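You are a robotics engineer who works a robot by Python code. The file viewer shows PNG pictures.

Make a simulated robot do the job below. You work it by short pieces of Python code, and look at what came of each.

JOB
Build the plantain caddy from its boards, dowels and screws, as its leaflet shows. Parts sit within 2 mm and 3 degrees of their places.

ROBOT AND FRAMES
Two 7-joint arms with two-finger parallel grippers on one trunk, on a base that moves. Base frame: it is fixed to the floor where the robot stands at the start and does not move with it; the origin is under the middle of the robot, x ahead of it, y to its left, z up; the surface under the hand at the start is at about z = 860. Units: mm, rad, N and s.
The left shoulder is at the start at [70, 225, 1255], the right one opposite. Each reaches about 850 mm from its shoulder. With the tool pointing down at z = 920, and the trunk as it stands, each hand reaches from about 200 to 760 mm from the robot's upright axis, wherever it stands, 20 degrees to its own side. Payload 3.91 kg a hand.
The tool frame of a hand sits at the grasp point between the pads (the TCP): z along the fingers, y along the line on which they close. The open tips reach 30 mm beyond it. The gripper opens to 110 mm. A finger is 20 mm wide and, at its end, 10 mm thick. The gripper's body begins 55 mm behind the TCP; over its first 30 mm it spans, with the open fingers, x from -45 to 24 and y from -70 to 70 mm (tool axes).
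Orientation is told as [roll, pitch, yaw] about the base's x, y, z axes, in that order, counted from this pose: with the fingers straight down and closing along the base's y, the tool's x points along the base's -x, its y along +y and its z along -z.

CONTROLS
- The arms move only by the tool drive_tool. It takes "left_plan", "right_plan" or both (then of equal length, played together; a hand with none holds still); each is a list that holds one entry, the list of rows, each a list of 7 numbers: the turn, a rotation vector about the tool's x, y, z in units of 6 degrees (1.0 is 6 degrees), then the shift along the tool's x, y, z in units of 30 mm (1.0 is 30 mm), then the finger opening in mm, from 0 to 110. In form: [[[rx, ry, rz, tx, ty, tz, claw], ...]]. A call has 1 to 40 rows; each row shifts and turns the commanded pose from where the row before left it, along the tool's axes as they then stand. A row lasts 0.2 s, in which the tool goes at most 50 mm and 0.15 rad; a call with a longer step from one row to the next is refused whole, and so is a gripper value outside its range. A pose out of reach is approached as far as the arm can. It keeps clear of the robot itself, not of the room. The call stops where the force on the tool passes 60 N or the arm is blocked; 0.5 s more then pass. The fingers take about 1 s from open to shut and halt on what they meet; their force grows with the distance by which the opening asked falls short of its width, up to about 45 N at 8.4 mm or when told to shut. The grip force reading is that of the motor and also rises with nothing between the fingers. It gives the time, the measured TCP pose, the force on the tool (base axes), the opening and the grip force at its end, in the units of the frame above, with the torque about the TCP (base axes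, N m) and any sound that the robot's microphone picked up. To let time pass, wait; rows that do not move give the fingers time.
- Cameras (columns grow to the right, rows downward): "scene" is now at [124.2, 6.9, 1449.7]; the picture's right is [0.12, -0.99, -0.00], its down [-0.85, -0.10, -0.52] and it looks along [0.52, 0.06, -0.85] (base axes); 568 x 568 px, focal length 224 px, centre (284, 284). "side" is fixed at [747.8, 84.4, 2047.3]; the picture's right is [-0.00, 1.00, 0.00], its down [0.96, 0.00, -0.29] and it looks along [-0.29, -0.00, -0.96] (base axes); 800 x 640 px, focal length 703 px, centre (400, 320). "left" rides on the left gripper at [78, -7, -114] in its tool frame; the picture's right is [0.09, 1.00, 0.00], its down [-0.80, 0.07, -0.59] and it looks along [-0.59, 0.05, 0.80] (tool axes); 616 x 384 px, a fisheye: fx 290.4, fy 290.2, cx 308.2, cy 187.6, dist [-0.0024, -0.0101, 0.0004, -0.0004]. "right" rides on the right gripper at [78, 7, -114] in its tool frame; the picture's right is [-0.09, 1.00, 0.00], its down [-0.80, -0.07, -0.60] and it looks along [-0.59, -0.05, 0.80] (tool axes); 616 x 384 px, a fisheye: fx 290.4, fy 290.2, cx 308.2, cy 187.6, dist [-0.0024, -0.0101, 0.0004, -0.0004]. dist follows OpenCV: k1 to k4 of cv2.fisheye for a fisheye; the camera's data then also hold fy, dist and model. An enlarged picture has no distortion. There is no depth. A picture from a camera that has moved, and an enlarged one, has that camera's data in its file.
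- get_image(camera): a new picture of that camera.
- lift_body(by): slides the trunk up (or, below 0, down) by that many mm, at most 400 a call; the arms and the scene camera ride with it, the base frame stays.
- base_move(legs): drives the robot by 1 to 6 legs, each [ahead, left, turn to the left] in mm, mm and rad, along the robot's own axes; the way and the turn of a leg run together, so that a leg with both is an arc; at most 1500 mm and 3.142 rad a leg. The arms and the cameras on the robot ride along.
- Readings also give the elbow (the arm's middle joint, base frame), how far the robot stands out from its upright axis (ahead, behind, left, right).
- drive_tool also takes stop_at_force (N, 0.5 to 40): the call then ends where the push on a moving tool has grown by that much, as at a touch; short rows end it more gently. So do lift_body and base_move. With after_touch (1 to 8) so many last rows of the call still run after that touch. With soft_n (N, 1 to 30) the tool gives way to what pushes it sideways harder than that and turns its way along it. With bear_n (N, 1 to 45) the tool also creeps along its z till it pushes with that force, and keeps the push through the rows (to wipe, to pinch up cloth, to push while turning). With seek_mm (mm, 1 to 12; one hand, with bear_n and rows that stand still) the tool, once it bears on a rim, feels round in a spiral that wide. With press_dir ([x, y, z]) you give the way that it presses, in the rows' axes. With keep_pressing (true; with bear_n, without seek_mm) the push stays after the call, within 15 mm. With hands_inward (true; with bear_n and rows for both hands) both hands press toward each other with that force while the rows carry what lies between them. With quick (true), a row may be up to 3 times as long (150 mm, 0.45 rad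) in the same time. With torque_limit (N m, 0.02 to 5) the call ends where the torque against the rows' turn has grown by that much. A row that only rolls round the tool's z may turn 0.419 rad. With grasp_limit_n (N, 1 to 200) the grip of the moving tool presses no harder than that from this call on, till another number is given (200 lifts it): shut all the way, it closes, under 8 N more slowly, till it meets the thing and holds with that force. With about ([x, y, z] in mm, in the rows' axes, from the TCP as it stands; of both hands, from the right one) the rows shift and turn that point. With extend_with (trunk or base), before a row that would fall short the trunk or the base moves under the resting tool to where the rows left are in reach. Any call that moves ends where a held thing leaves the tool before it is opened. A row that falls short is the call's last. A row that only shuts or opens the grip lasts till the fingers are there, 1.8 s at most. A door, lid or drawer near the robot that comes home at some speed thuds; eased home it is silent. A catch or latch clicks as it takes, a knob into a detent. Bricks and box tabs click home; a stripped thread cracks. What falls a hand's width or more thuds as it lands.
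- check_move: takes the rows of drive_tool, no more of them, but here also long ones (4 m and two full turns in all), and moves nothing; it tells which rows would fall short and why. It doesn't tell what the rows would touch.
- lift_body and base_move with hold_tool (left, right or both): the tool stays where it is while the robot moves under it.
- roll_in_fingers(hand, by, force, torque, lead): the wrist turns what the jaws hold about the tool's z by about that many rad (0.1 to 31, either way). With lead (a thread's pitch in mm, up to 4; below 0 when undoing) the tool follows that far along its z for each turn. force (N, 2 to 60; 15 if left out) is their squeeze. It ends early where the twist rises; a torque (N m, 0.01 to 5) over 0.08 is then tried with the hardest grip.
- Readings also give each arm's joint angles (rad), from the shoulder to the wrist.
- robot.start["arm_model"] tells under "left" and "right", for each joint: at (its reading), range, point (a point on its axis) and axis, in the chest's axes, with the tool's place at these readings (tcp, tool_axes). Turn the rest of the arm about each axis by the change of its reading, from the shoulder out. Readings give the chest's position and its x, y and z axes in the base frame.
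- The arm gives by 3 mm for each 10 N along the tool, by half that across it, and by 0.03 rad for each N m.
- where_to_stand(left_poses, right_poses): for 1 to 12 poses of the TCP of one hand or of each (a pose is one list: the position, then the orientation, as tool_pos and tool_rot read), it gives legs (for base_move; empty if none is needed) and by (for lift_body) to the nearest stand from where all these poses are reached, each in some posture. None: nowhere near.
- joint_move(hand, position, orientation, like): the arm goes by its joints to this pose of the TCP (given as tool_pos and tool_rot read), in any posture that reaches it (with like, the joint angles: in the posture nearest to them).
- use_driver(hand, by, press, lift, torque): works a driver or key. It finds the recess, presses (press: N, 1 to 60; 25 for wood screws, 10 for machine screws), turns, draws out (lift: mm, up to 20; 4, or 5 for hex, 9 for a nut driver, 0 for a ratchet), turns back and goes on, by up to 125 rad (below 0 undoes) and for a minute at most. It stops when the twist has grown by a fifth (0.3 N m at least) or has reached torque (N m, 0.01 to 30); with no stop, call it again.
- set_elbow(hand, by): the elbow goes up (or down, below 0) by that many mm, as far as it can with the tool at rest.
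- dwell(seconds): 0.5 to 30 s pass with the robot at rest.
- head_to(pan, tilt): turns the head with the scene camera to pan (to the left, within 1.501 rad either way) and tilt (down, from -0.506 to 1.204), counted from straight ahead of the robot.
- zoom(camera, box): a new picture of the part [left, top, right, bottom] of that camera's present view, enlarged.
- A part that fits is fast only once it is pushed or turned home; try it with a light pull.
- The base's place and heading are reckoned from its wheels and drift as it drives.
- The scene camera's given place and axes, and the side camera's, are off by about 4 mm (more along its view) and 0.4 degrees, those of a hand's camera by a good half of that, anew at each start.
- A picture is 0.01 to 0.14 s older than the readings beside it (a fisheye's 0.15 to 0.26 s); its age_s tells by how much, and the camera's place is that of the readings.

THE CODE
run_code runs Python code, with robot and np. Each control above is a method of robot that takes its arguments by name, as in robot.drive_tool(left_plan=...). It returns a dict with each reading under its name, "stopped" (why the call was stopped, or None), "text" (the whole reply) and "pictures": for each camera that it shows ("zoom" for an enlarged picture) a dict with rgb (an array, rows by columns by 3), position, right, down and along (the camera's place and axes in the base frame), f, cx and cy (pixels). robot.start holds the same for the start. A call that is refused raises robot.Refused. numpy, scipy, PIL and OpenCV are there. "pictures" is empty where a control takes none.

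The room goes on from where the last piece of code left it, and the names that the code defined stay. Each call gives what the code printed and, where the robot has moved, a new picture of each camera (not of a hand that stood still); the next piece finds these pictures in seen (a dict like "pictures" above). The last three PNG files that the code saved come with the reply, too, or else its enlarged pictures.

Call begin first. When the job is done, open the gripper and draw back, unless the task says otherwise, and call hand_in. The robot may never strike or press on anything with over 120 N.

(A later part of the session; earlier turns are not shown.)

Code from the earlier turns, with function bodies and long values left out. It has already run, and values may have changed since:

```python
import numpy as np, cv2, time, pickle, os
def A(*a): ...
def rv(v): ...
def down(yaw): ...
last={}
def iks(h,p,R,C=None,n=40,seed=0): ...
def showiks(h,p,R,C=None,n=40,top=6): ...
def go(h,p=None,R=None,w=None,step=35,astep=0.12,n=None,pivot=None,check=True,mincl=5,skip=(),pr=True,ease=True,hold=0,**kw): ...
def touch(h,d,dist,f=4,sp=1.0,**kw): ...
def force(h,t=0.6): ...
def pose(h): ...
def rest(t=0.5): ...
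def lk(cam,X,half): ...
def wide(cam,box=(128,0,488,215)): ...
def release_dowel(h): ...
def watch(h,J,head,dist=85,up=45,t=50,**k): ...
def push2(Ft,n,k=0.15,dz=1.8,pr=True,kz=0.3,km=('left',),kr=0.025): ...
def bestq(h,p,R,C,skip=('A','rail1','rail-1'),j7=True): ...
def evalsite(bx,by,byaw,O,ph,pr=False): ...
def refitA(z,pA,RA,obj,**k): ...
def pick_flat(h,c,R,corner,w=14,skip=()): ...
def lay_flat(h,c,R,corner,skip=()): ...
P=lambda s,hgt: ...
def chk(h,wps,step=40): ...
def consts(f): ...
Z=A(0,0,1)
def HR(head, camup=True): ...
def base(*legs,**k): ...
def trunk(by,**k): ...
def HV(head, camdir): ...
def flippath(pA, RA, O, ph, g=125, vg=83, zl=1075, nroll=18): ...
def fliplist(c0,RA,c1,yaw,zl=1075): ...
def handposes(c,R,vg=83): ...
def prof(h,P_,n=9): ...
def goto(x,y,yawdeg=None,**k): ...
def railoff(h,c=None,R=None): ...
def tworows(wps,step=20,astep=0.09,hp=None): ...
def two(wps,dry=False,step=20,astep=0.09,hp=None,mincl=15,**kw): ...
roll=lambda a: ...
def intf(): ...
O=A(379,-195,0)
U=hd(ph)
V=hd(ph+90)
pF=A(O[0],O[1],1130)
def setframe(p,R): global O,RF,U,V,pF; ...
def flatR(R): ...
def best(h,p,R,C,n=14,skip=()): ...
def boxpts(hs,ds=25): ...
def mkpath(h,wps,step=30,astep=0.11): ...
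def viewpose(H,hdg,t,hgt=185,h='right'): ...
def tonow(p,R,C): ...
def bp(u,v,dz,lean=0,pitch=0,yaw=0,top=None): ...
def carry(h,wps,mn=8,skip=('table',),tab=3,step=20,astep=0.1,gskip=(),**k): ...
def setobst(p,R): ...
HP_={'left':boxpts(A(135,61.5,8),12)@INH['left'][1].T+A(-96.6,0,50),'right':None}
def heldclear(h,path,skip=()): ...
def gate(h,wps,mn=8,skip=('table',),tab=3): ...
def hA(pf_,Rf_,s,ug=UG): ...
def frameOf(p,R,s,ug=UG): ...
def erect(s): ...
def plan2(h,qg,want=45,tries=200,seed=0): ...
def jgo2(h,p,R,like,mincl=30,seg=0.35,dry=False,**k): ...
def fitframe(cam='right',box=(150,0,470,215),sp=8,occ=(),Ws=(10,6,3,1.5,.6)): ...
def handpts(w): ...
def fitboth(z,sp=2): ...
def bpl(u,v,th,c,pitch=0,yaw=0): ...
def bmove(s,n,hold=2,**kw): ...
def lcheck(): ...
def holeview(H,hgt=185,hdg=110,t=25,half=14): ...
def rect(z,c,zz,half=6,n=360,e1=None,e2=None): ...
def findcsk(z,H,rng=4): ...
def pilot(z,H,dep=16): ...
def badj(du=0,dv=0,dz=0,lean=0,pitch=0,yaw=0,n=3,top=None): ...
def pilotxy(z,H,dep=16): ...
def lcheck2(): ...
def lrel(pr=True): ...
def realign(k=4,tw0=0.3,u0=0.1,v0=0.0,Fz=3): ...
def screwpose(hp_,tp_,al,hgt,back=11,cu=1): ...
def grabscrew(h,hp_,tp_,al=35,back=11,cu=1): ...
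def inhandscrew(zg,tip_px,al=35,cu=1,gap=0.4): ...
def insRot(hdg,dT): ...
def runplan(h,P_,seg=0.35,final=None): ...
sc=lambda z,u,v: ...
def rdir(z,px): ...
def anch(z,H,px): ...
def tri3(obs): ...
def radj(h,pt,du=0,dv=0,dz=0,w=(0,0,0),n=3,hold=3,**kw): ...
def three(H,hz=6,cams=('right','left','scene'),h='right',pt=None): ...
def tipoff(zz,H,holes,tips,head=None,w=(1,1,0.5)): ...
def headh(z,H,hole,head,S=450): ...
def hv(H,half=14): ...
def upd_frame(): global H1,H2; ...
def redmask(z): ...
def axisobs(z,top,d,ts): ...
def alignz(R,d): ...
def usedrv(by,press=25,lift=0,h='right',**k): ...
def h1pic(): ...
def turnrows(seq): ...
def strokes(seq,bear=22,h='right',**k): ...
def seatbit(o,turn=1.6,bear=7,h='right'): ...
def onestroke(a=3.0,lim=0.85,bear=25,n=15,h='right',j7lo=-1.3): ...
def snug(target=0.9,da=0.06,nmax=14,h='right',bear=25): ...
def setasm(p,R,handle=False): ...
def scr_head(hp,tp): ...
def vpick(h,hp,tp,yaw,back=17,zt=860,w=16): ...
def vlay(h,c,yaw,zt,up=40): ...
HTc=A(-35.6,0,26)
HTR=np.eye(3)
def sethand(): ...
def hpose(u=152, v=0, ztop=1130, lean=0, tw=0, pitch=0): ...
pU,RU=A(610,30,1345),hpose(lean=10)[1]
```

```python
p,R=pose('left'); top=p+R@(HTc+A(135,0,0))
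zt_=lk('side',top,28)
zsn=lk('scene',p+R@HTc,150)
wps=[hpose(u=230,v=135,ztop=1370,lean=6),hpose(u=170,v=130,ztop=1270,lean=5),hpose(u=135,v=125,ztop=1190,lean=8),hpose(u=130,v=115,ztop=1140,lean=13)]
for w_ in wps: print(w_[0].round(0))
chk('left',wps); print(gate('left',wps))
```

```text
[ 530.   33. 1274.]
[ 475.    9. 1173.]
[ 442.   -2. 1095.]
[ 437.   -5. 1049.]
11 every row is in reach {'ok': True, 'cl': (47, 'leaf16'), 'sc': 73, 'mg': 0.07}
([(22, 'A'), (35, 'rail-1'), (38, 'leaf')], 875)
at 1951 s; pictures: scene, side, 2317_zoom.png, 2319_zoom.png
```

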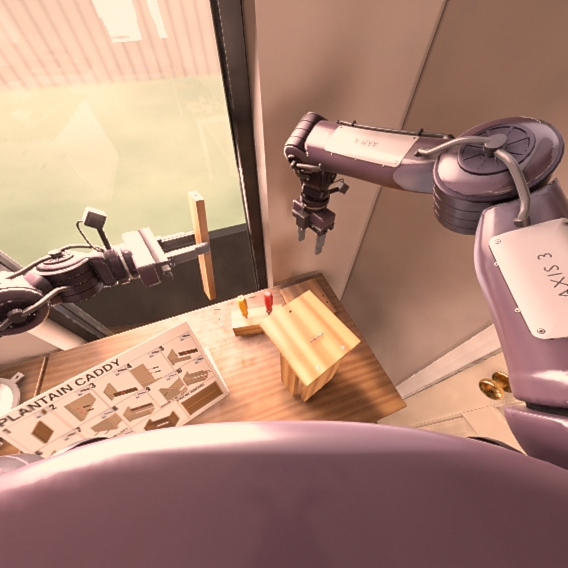

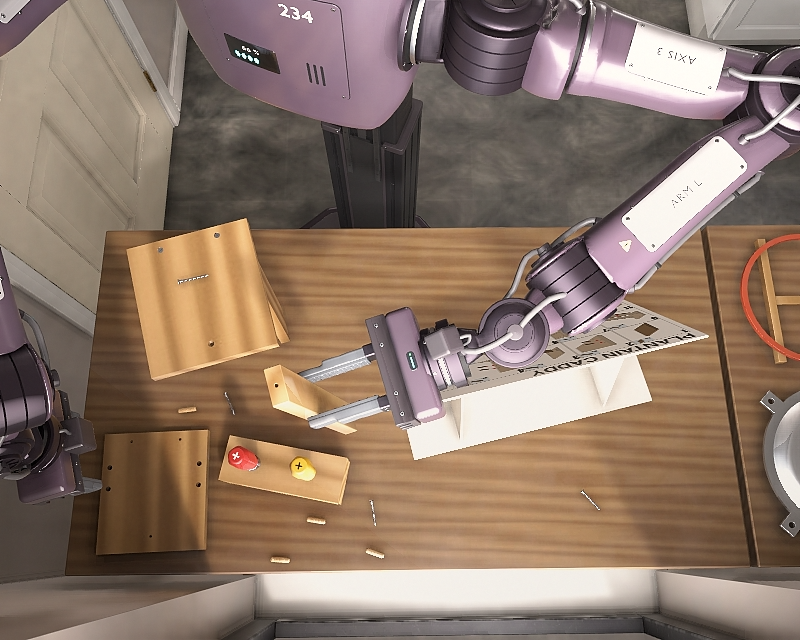

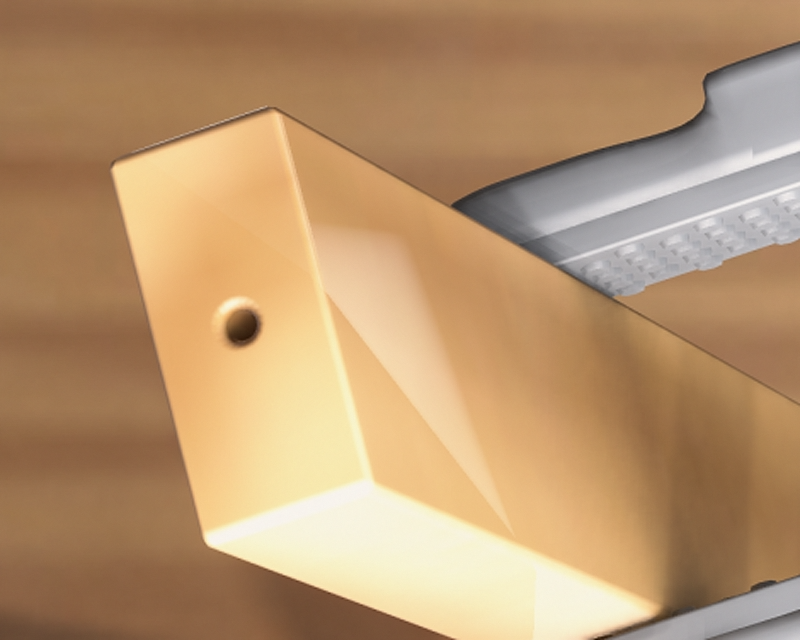

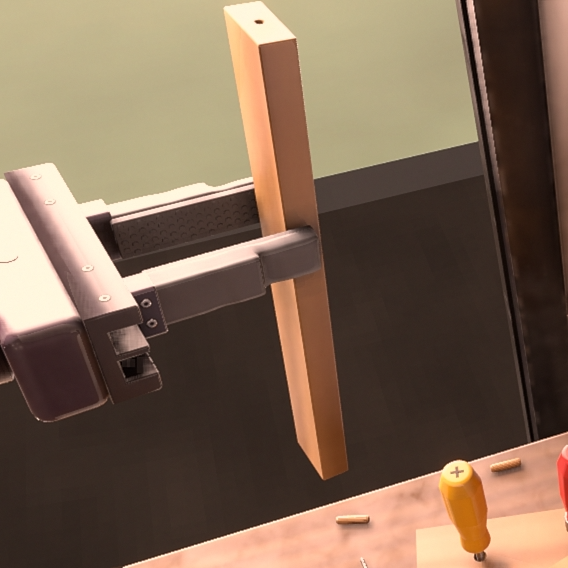

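```python
carry('left',wps,step=18,mn=15)
rest(0.7)
x=fitframe('left',box=(128,0,488,215),sp=5,occ=[(pose('left')[0]+pose('left')[1]@HTc,pose('left')[1],A(137,20,10))])
```

```text
gate ([(22, 'A'), (35, 'rail-1'), (38, 'leaf')], 875)
left p [ 437.9   -6.6 1050.9] z [0.289, -0.93, -0.225] y [-0.954, -0.298, 0.005] F [-0.2, 0.1, -0.3] M [0.04, 0.01, 0.02] w 35.8 g 45.1 | q [0.72, 1.17, -2.12, 2.05, 0.75, 0.2, -2.44] el [407.0, 416.0, 1338.0] 
fit n [315] in 0.85 d [ 0.22 -0.77  0.1 ] rot [0.03 0.05 0.53] sd [0.14 0.15 0.02] [0.01 0.01 0.11]
[ 362.05 -200.24 1129.08] 17.81630820776037
at 1960 s; pictures: scene, left, side, 2331_zoom.png
```

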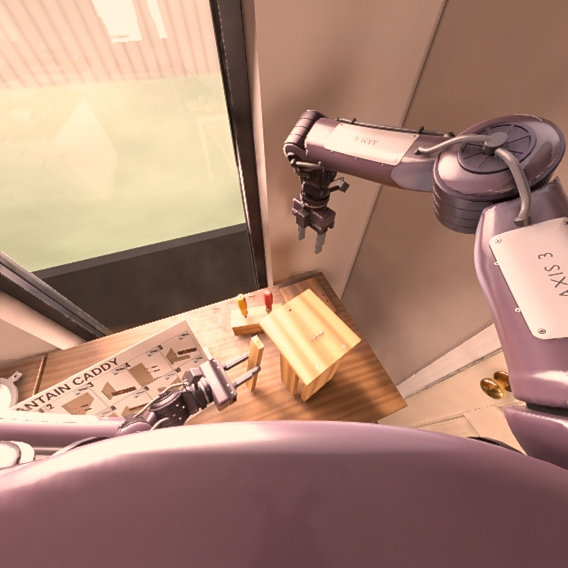

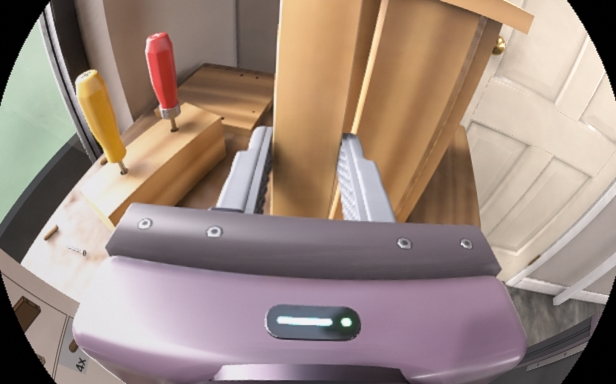

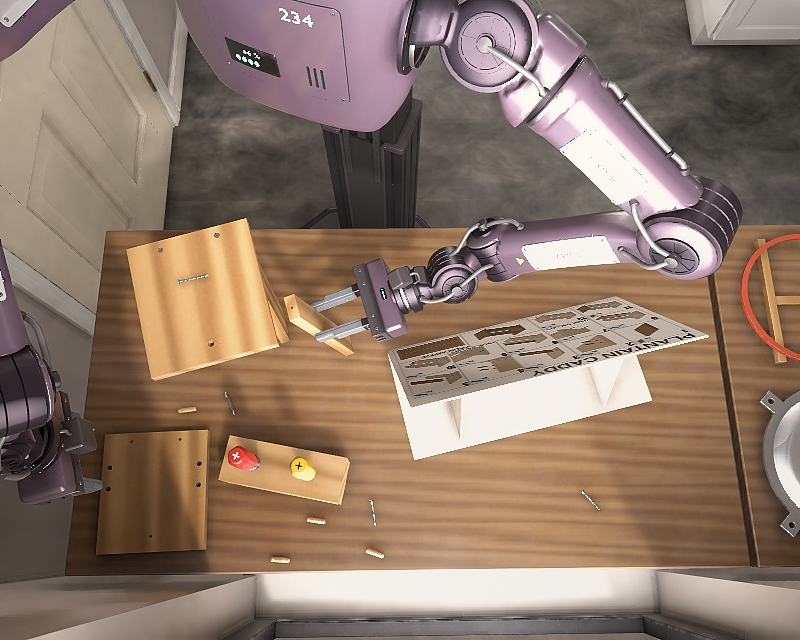

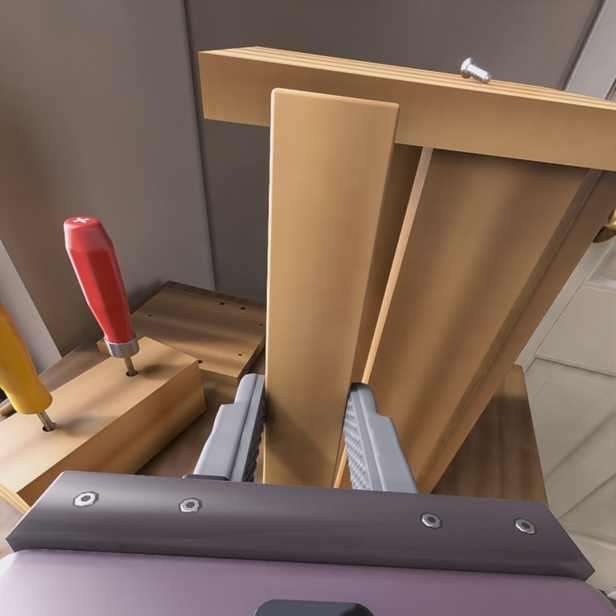

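```python
setframe((x[1]+pF)/2,flatR(x[2])); setasm(pF,RF); ph=np.degrees(np.arctan2(U[1],U[0])); print(O,ph)
H3=O+152*U+Z*1146; print(H3)
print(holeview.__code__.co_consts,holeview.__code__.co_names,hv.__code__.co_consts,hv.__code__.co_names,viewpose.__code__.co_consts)
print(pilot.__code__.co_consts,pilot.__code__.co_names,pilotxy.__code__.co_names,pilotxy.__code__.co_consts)
for hdg in (110,70,40):
    pv,Rv=viewpose(H3,hdg,25); print(hdg,pv.round(0),Rv.round(2)); showiks('right',pv,Rv,top=2)
pv,Rv=viewpose(H3,110,25)
chk('right',[(A(620,-270,1270),pose('right')[1]),(pv+Z*20,Rv),(pv,Rv)])
```

```text
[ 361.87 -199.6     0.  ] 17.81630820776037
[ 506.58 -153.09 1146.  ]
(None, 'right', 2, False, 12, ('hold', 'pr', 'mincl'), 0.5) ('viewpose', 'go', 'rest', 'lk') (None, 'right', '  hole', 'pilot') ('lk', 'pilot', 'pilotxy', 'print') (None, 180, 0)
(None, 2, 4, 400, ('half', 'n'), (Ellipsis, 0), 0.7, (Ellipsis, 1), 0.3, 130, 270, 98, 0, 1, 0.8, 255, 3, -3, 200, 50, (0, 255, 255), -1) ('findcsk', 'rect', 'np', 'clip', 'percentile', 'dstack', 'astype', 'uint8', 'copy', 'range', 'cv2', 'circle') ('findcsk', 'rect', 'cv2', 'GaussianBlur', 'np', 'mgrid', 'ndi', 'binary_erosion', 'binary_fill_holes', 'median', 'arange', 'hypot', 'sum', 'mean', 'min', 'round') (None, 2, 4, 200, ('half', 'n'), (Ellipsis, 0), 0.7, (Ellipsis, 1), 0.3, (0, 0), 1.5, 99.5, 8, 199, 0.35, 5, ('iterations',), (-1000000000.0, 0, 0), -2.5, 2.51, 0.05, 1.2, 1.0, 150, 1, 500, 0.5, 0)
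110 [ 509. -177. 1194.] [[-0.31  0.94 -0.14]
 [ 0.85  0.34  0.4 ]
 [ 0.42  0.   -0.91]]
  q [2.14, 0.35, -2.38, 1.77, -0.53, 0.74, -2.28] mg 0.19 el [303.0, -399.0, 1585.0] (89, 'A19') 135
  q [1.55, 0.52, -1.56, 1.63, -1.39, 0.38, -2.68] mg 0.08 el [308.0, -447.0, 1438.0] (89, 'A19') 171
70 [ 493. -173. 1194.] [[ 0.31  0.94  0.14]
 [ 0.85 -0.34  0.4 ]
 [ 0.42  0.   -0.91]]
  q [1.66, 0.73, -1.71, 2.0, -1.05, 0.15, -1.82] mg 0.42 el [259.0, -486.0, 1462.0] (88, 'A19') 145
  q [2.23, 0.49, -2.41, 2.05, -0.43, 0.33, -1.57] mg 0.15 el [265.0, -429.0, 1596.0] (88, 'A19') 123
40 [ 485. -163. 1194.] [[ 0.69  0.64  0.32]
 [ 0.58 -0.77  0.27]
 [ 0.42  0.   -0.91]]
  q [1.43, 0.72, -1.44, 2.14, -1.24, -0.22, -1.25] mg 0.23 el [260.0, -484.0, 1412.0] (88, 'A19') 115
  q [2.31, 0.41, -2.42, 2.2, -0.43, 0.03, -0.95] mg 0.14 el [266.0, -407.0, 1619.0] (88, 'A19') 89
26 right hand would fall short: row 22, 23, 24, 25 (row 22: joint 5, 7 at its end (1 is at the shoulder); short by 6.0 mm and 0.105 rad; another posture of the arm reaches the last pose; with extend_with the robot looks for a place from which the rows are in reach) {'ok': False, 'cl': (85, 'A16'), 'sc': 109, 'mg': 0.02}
at 1960 s; pictures: scene, side
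```

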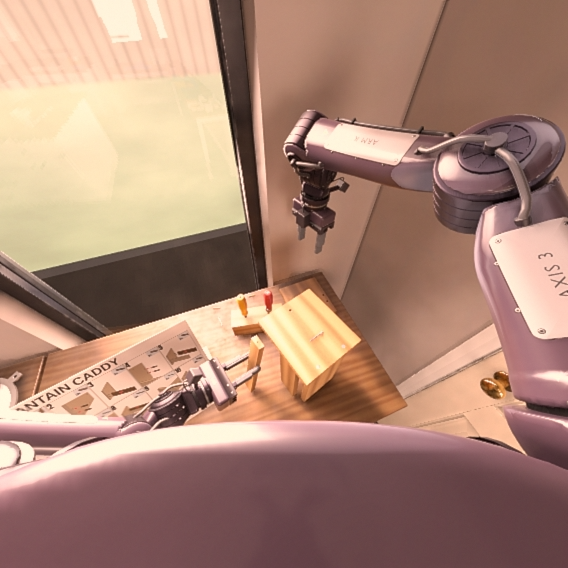

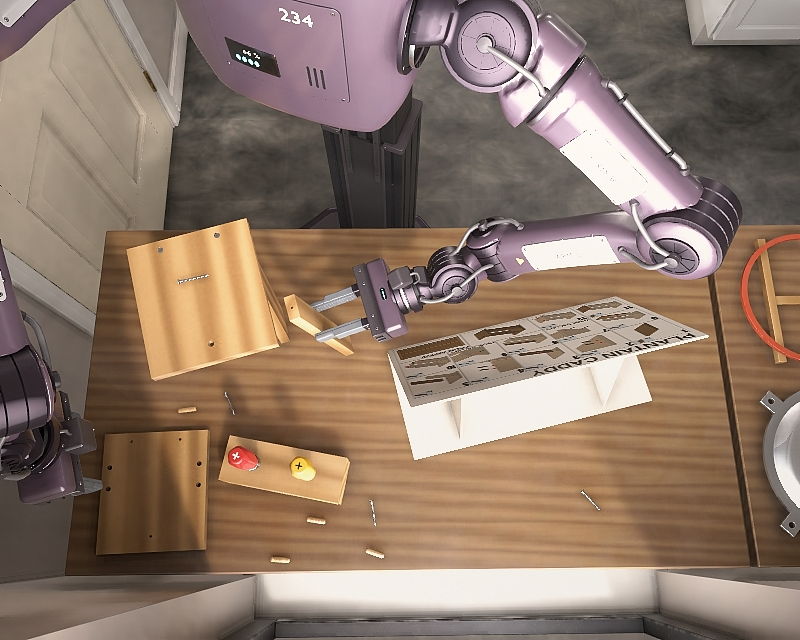

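```python
pv,Rv=viewpose(H3,85,25)
HP_['right']=handpts(60)
wps=[(A(600,-265,1275),down(185)),(A(540,-230,1260),down(250)),(pv+Z*25,Rv),(pv,Rv)]
chk('right',wps)
carry('right',wps,step=22,w=60)
rest(0.7)
x=fitframe('right',sp=5)
zh=lk('right',H3,14)
```

```text
24 every row is in reach {'ok': True, 'cl': (88, 'A19'), 'sc': 110, 'mg': 0.15}
gate ([(17, 'A'), (66, 'rail-1'), (73, 'rail1')], 1162)
right p [ 497.7 -175.  1193. ] z [0.037, 0.42, -0.907] y [0.996, -0.086, 0.001] F [-0.2, -0.4, -0.2] M [0.01, 0.0, -0.01] w 60.1 g 0.1 | q [2.07, 0.56, -2.22, 1.95, -0.66, 0.44, -1.92] el [272.0, -451.0, 1557.0] 
fit n [73] in 0.95 d [-0.6   0.39  0.97] rot [ 0.05 -0.02 -0.62] sd [0.06 0.15 0.39] [0.18 0.15 0.07]
[ 361.08 -198.61 1129.95] 17.192120122372817
at 1971 s; pictures: scene, right, side, 2345_zoom.png, 2346_zoom.png
```

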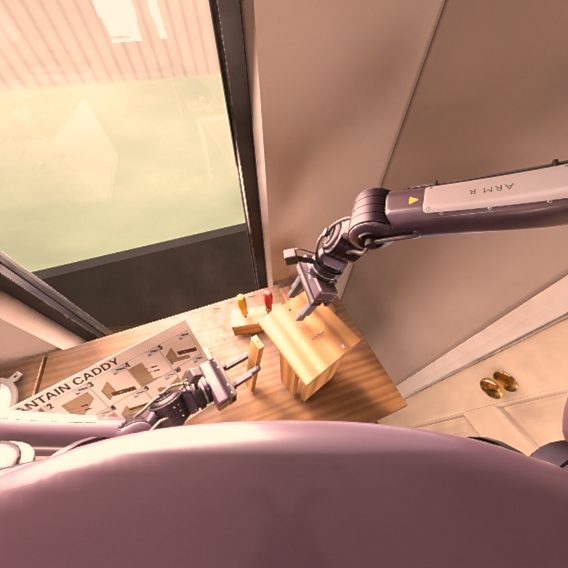

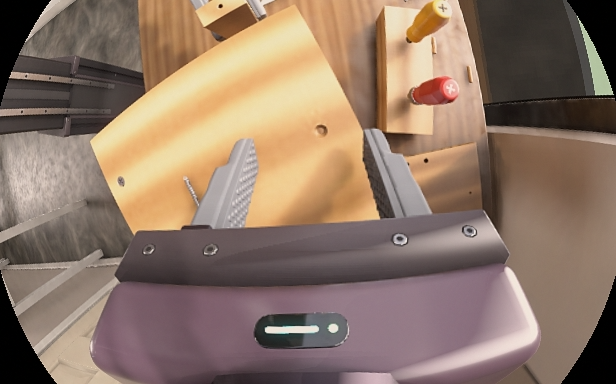

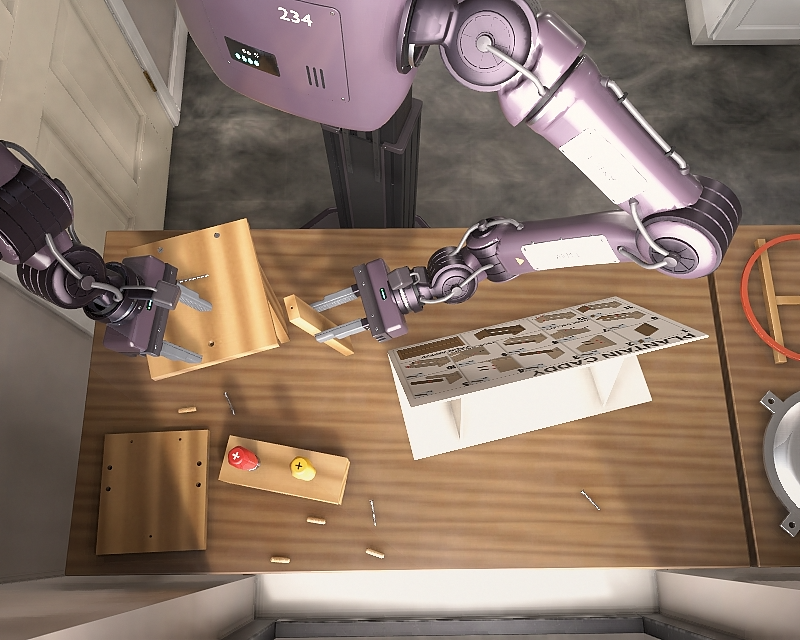

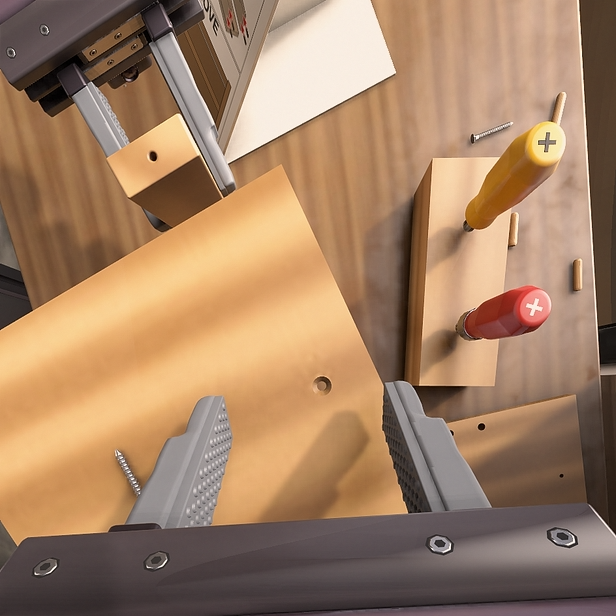

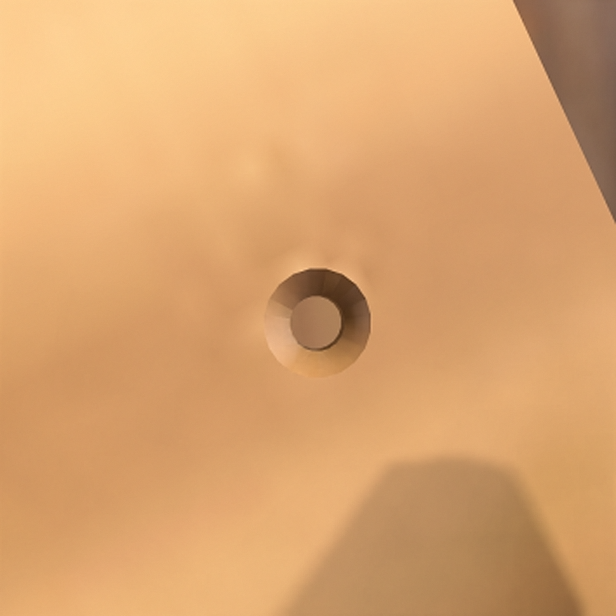

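```python
wps=[hpose(u=140,v=104,ztop=1128,lean=19),hpose(u=152,v=99,ztop=1123,lean=20)]
chk('left',wps)
carry('left',wps,step=8,mn=5,tab=3)
rest(0.7)
def hrel(pr=True):
    p,R=pose('left'); Rh=R@HTR; c=p+R@HTc; M=np.column_stack([U,V,Z])
    top=(c+Rh[:,0]*135-O)@M; foot=(c-Rh[:,0]*135-O)@M
    tw=np.degrees(np.arctan2(-(Rh[:,1]@V),-(Rh[:,1]@U)))
    if pr: print('top',top.round(1),'foot',foot.round(1),'twist %.2f'%tw,'F',last['left_force'],'M',last['left_moment'])
    return top,foot,tw
hrel()
zw=wide('left')
zsn=lk('scene',O+U*152+V*130+Z*1000,160)
```

```text
2 every row is in reach {'ok': True, 'cl': (29, 'leaf16'), 'sc': 114, 'mg': 0.44}
gate ([(11, 'A'), (19, 'leaf'), (34, 'rail-1')], 867)
left p [ 459.8   -5.3 1039.6] z [0.287, -0.893, -0.346] y [-0.952, -0.306, -0.001] F [0.3, -0.3, -0.1] M [0.02, 0.03, 0.03] w 35.8 g 44.6 | q [0.8, 1.2, -2.09, 2.06, 0.61, 0.08, -2.4] el [415.0, 419.0, 1344.0] 
top [ 152.7   96.5 1124. ] foot [152.9 189.5 870.5] twist 0.06 F [-0.8, -1.0, -1.2] M [0.0, -0.04, -0.04]
at 1973 s; pictures: scene, left, side, 2354_zoom.png, 2356_zoom.png
```

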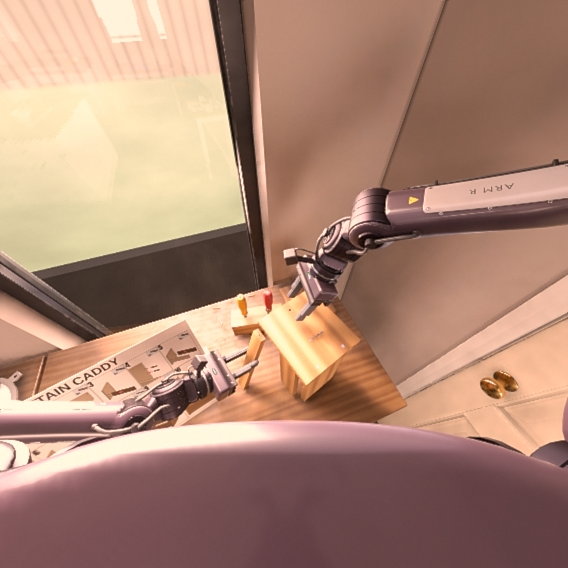

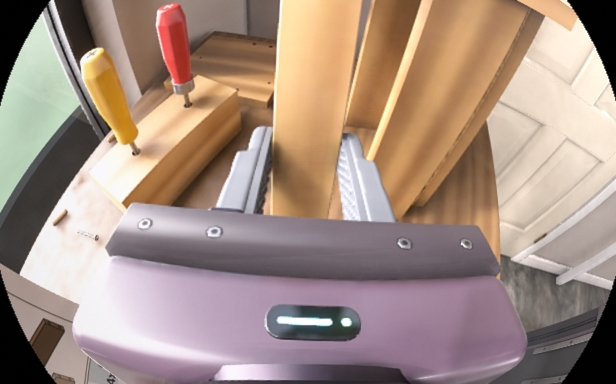

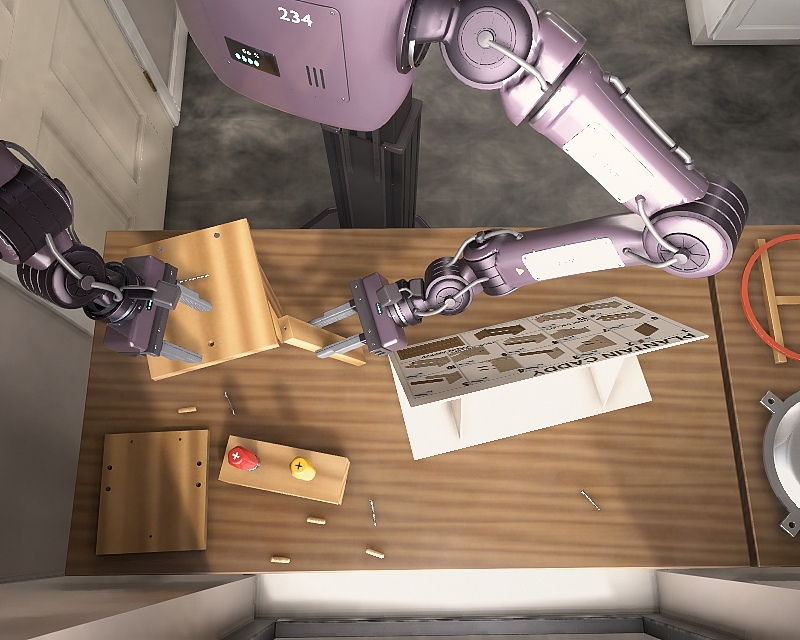

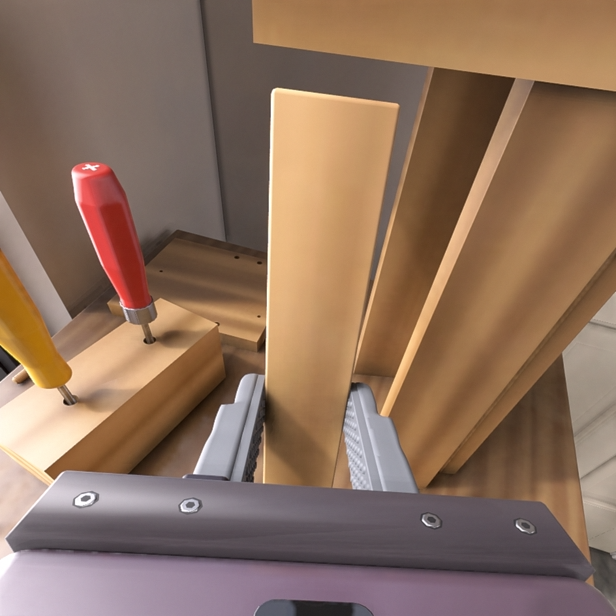

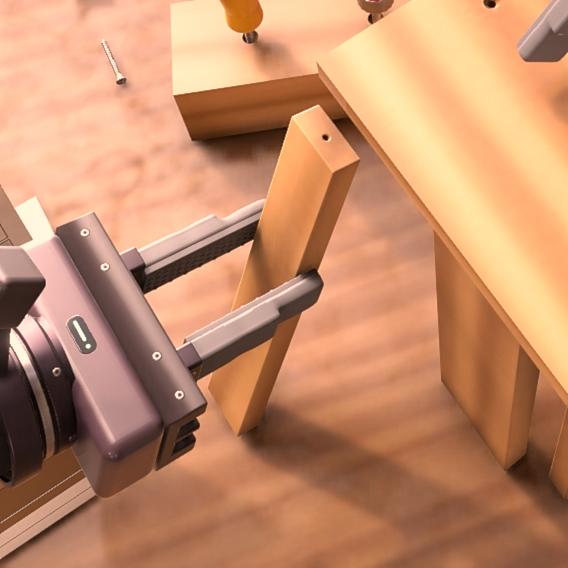

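```python
wps=[hpose(u=152,v=97,ztop=1121.5,lean=20),hpose(u=152,v=1,ztop=1121.5,lean=20)]
print(gate('left',wps,mn=3))
go('left',*wps[0],n=2,check=False,pr=False)
go('left',*wps[1],n=24,check=False,hold=2,stop_at_force=2.5)
rest(0.7); hrel()
zw=wide('left')
x=fitframe('right',sp=3)
hv(H3)
```

```text
([(5, 'A'), (18, 'leaf'), (21, 'rail-1')], 865)
left p [ 488.9  -97.2 1036.9] z [0.287, -0.893, -0.347] y [-0.952, -0.306, 0.001] F [0.1, -0.6, -1.0] M [-0.01, 0.02, -0.01] w 35.8 g 45.0 | q [0.85, 0.93, -2.0, 1.95, 0.54, -0.11, -2.3] el [450.0, 360.0, 1307.0] 
top [ 152.3   -0.9 1120.9] foot [151.9  92.9 867.7] twist 0.08 F [-0.3, 0.1, -1.8] M [0.01, -0.04, -0.03]
fit n [73] in 0.96 d [-0.47  0.83  1.33] rot [ 0.07 -0.05 -0.64] sd [0.06 0.16 0.4 ] [0.18 0.15 0.07]
[ 361.2  -198.15 1130.28] 17.179064518500645
  hole [ 506.43 -153.17 1146.  ] pilot [10.72 -0.3   0.7 ]
at 1980 s; pictures: scene, left, side, 2361_zoom.png, 2362_zoom.png, 2363_zoom.png
```

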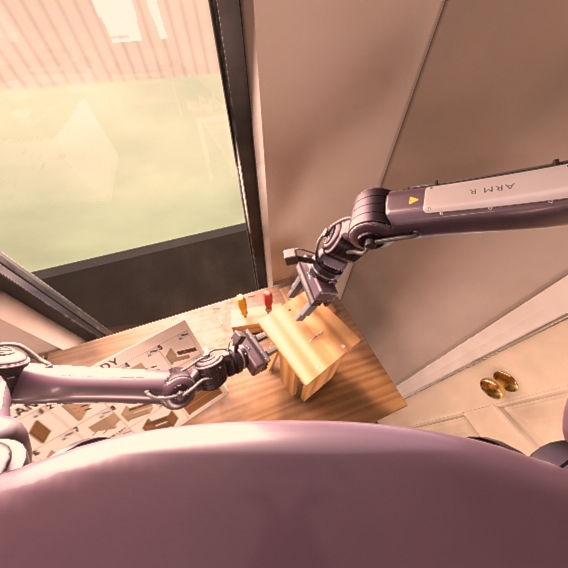

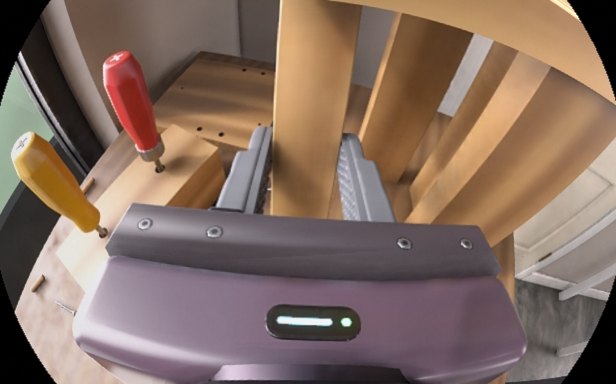

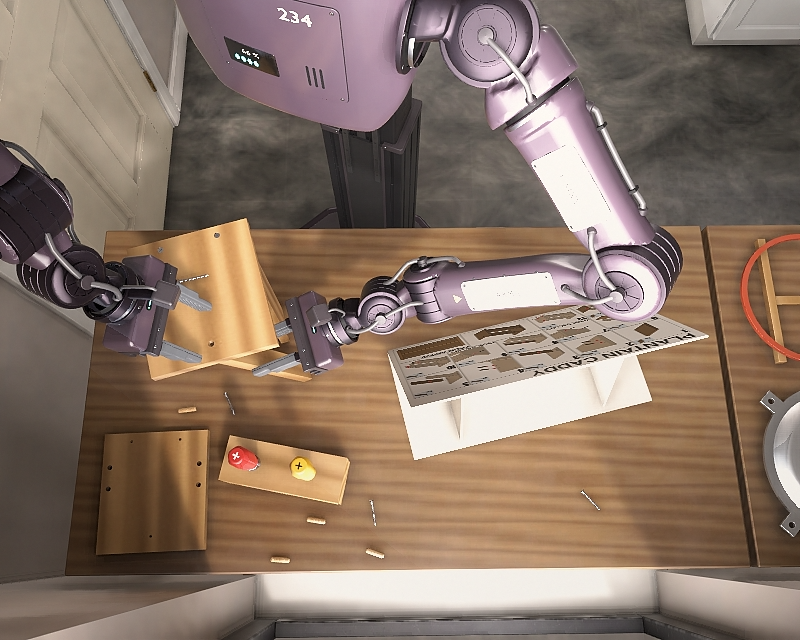

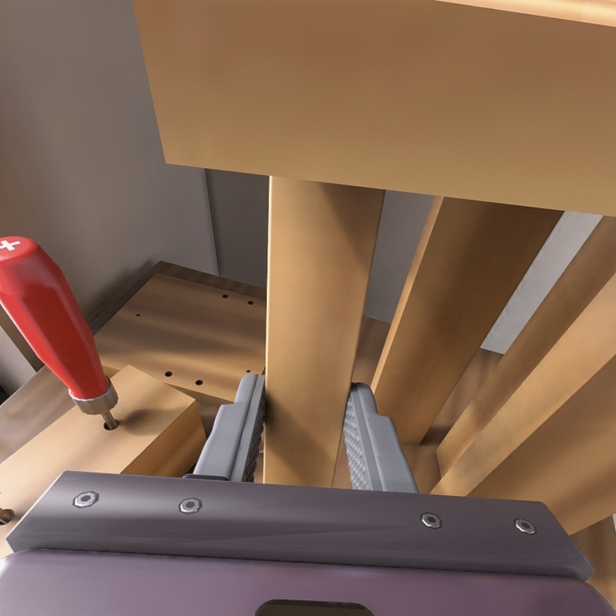

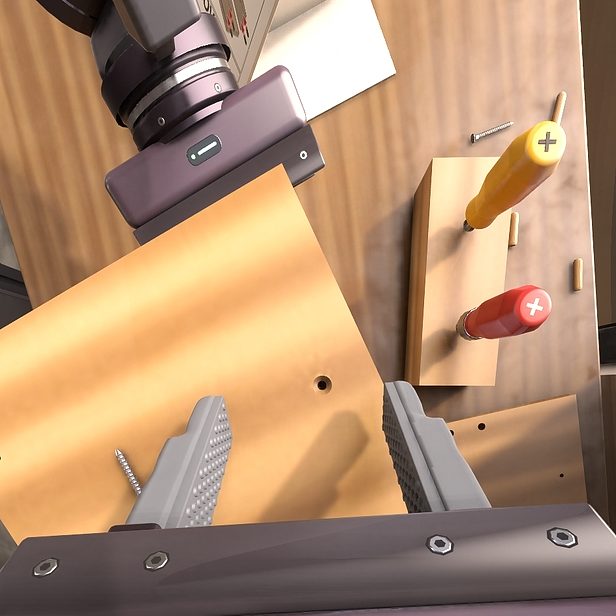

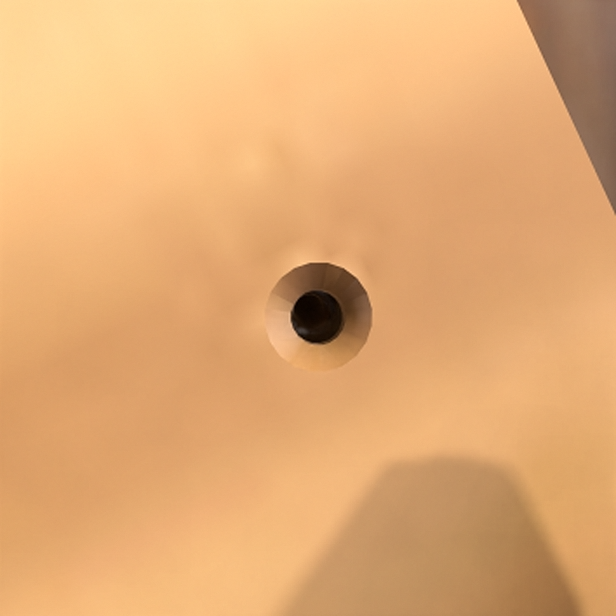

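```python
def ztop_for(lean,gap,zt=860): 
    t=np.radians(lean); return zt+gap+270*np.cos(t)+8*abs(np.sin(t))
rest(0.6); F0=np.array(force('left',1.0)); print(F0)
for le in (18,16,14,12):
    go('left',*hpose(u=152,v=1,ztop=ztop_for(le,1.8),lean=le),n=2,check=False,pr=False,stop_at_force=3)
rest(0.6); hrel()
r=touch('left',(0,0,-1),4,f=2.0,sp=0.4)
rest(0.8); hrel(); print(force('left',1.0))
def holepic(H,dep=16,name='h.png'):
    z=lk('right',H,14); o=pilot(z,H,dep); xy=pilotxy(z,H,dep)
    im=[e for e in o if isinstance(e,np.ndarray) and e.ndim==3][0]
    from PIL import Image
    Image.fromarray(im).save(name); print('pilot',xy)
    return z,xy
zh,xy=holepic(H3,20)
```

```text
[[-0.7   0.5  -0.6 ]
 [-0.01  0.   -0.04]]
top [ 151.8   -0.  1126.4] foot [150.8  56.4 862.3] twist 0.09 F [0.2, 0.5, -0.3] M [0.03, 0.0, 0.01]
  >> stopped in row 3 (left hand): the force on the tool changed by as much as was asked; the commanded pose now lies on the row's line, as far along as the tool got
top [ 151.8    0.6 1126.1] foot [150.9  57.1 862. ] twist -0.08 F [-0.3, 0.9, -1.2] M [0.0, 0.01, 0.03]
(array([ 0.3,  0.1, -1.8]), array([ 0.01,  0.03, -0.02]))
pilot [6.94 1.75 1.85]
at 1989 s; pictures: scene, left, side, h.png
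```

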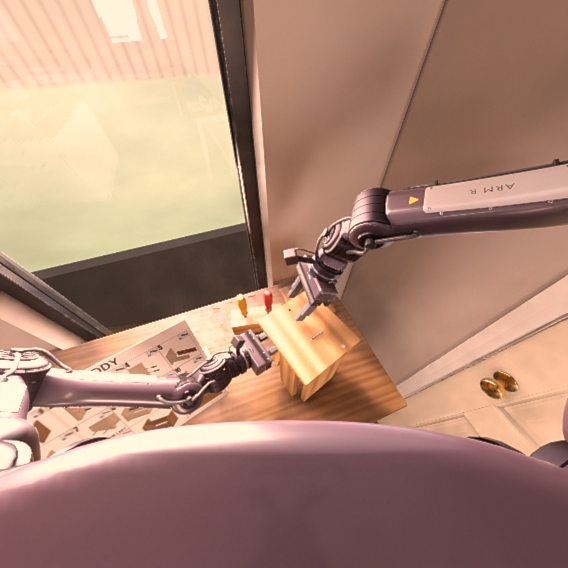

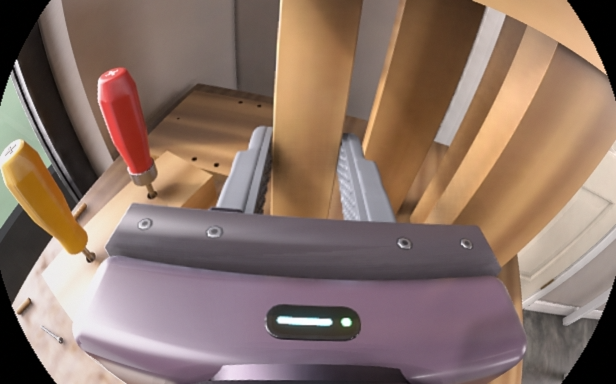

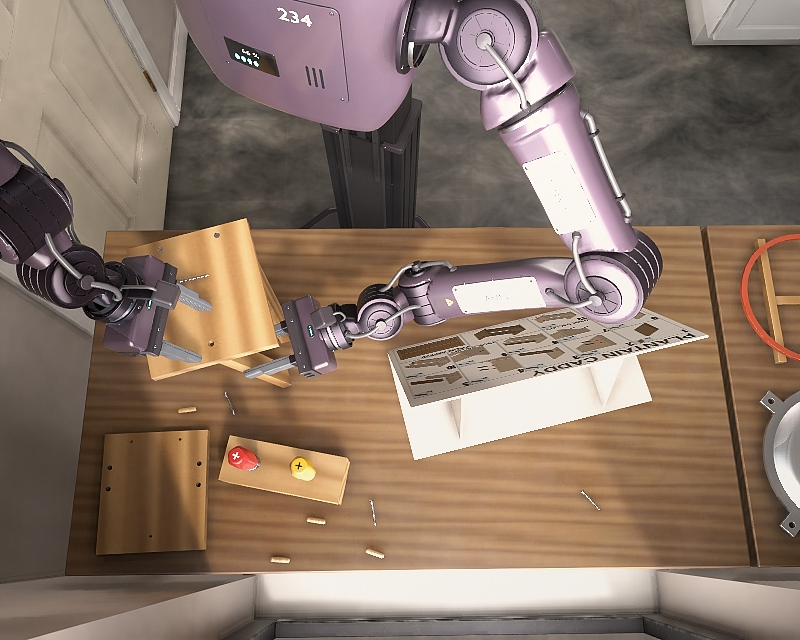

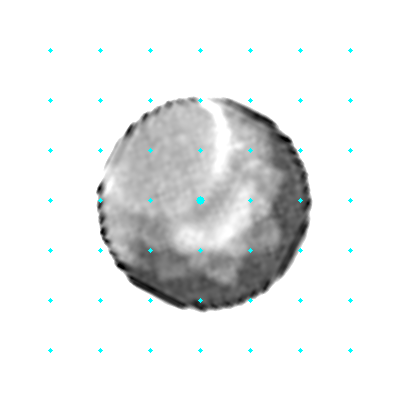

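```python
from PIL import Image
zb=lk('right',H3,45)
im=rect(zb,H3,1146,half=40,n=400)
Image.fromarray(np.clip(im,0,255).astype(np.uint8)).save('r.png')
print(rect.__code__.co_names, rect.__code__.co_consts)
```

```text
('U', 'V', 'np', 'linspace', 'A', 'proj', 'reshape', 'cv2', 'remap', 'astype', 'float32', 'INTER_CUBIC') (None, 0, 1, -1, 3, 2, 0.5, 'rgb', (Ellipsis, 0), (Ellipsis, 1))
at 1989 s; pictures: r.png
```

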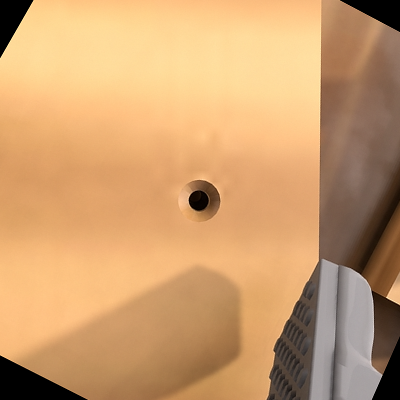

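```python
hu,hvv=152.7,-0.4
for le in (11,10,9,8):
    go('left',*hpose(u=hu,v=hvv,ztop=ztop_for(le,0.3),lean=le,tw=0.3),n=2,check=False,pr=False)
rest(0.8); hrel(); print(force('left',0.8))
zh,xy=holepic(H3,17.5)
```

```text
top [ 153.3   -2.4 1128.4] foot [153.1  34.4 860.9] twist 0.58 F [0.0, -0.4, -0.7] M [0.01, 0.02, 0.02]
(array([ 0. ,  0.3, -0.3]), array([0.01, 0.01, 0.03]))
pilot [10.87 -0.9  -2.35]
at 1994 s; pictures: scene, left, side, h.png
```

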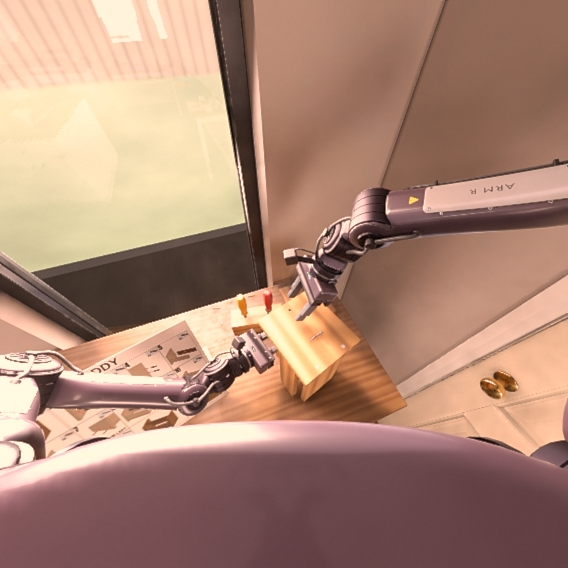

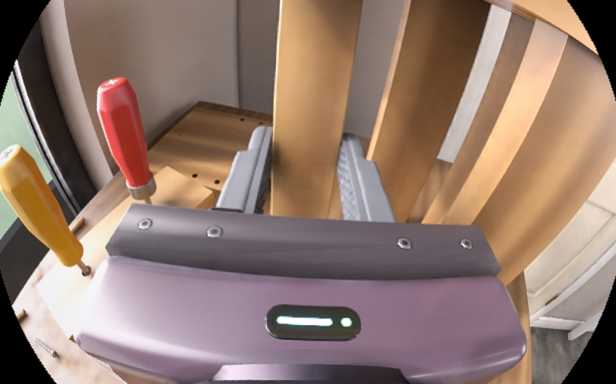

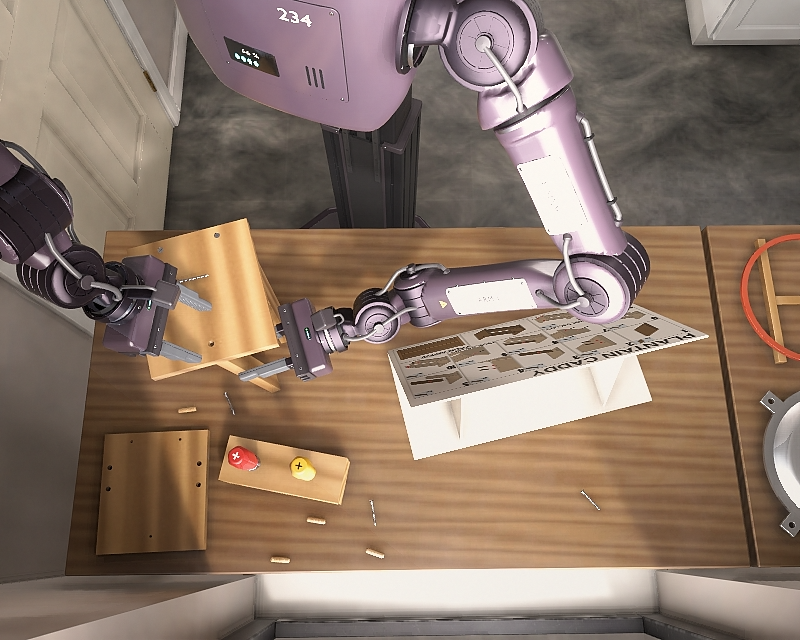

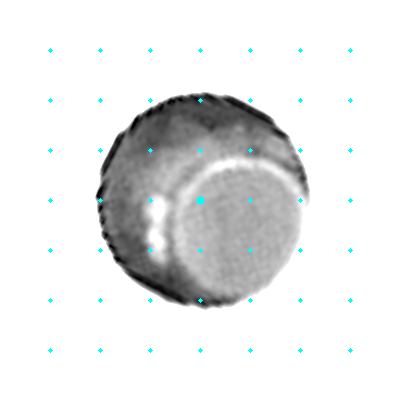

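```python
def hadj(du=0,dv=0,dz=0,dl=0,dtw=0,dp=0,n=2,hold=2,**k):
    p,R=pose('left'); top=p+R@(HTc+HTR@A(135,0,0))
    dR=rv(np.radians(U*dl+Z*dtw-V*dp))
    return go('left',top+U*du+V*dv+Z*dz+dR@(p-top),dR@R,n=n,hold=hold,check=False,pr=False,**k)
hadj(du=-0.8,dv=0.8)
rest(0.8); hrel()
zh,xy=holepic(H3,17.5)
```

```text
top [ 152.3   -1.9 1129.1] foot [152.1  34.9 861.6] twist 0.58 F [0.7, -0.5, -1.6] M [0.0, -0.01, 0.01]
pilot [10.83 -1.2   2.15]
at 1995 s; pictures: scene, side, h.png
```

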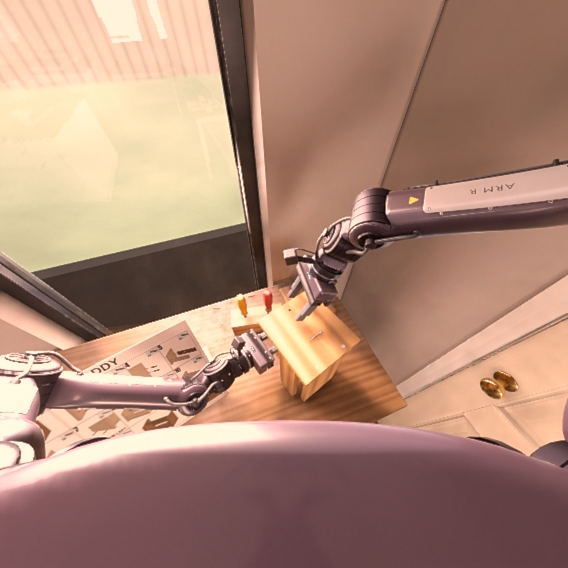

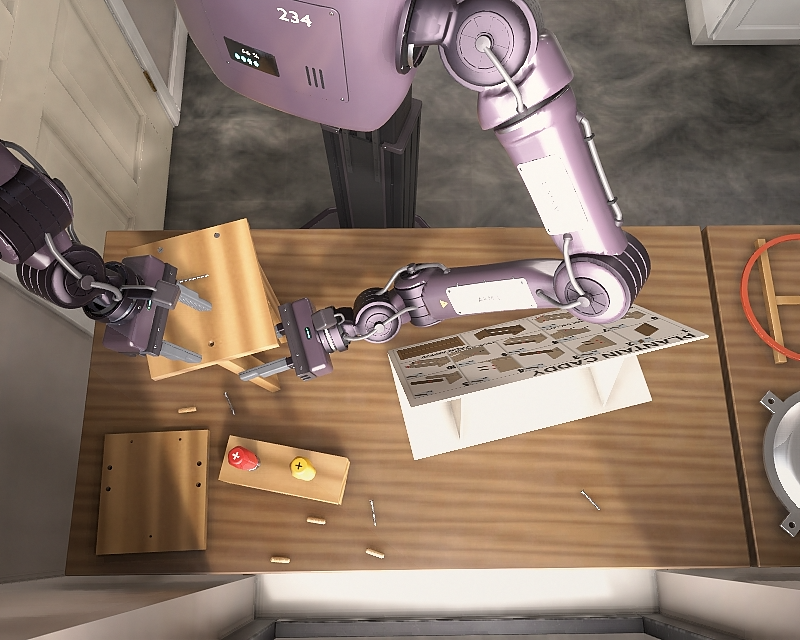

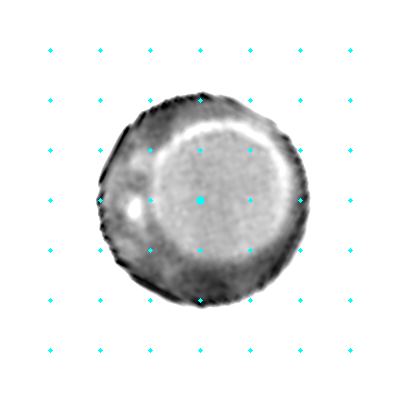

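```python
le=7.8
for k in range(6):
    l2=le-1.3
    hadj(du=-0.05,dz=ztop_for(l2,0)-ztop_for(le,0),dl=-1.3,n=3,hold=3)
    le=l2; hrel()
rest(0.8); hrel()
x=fitframe('right',sp=3)
zh,xy=holepic(H3,16)
zw=wide('left')
```

```text
top [ 153.1   -0.8 1129.7] foot [151.8  30.1 861.4] twist 0.49 F [0.3, 1.0, -0.3] M [0.0, 0.03, -0.02]
top [ 153.1   -0.8 1128.8] foot [152.3  25.9 860.1] twist 0.54 F [-0.2, 0.9, -0.4] M [0.32, 0.14, -0.03]
top [ 152.    -0.1 1129. ] foot [151.5  20.3 859.8] twist 0.53 F [-0.3, 2.0, 1.4] M [0.26, 0.11, -0.06]
top [ 153.1   -0.5 1130.2] foot [152.4  14.5 860.6] twist 0.42 F [-1.1, 3.3, 1.5] M [0.29, 0.08, -0.01]
top [ 152.9   -0.5 1130.5] foot [152.2   7.8 860.6] twist 0.36 F [-1.0, 2.0, 1.1] M [0.42, 0.01, 0.05]
top [ 153.2    1.5 1131. ] foot [152.7   3.3 861. ] twist 0.24 F [-0.7, 3.3, 1.7] M [0.22, 0.09, -0.02]
top [ 153.3    1.  1131. ] foot [152.4   3.8 861. ] twist 0.02 F [-0.2, 3.2, 1.6] M [0.23, 0.04, 0.03]
fit n [72] in 0.94 d [ 0.24 -0.12  1.55] rot [ 0.13 -0.13 -1.51] sd [0.06 0.16 0.4 ] [0.18 0.16 0.07]
[ 361.66 -198.26 1130.41] 16.310597705313803
pilot [10.24 -0.2   1.5 ]
at 2004 s; pictures: scene, left, side, h.png
```

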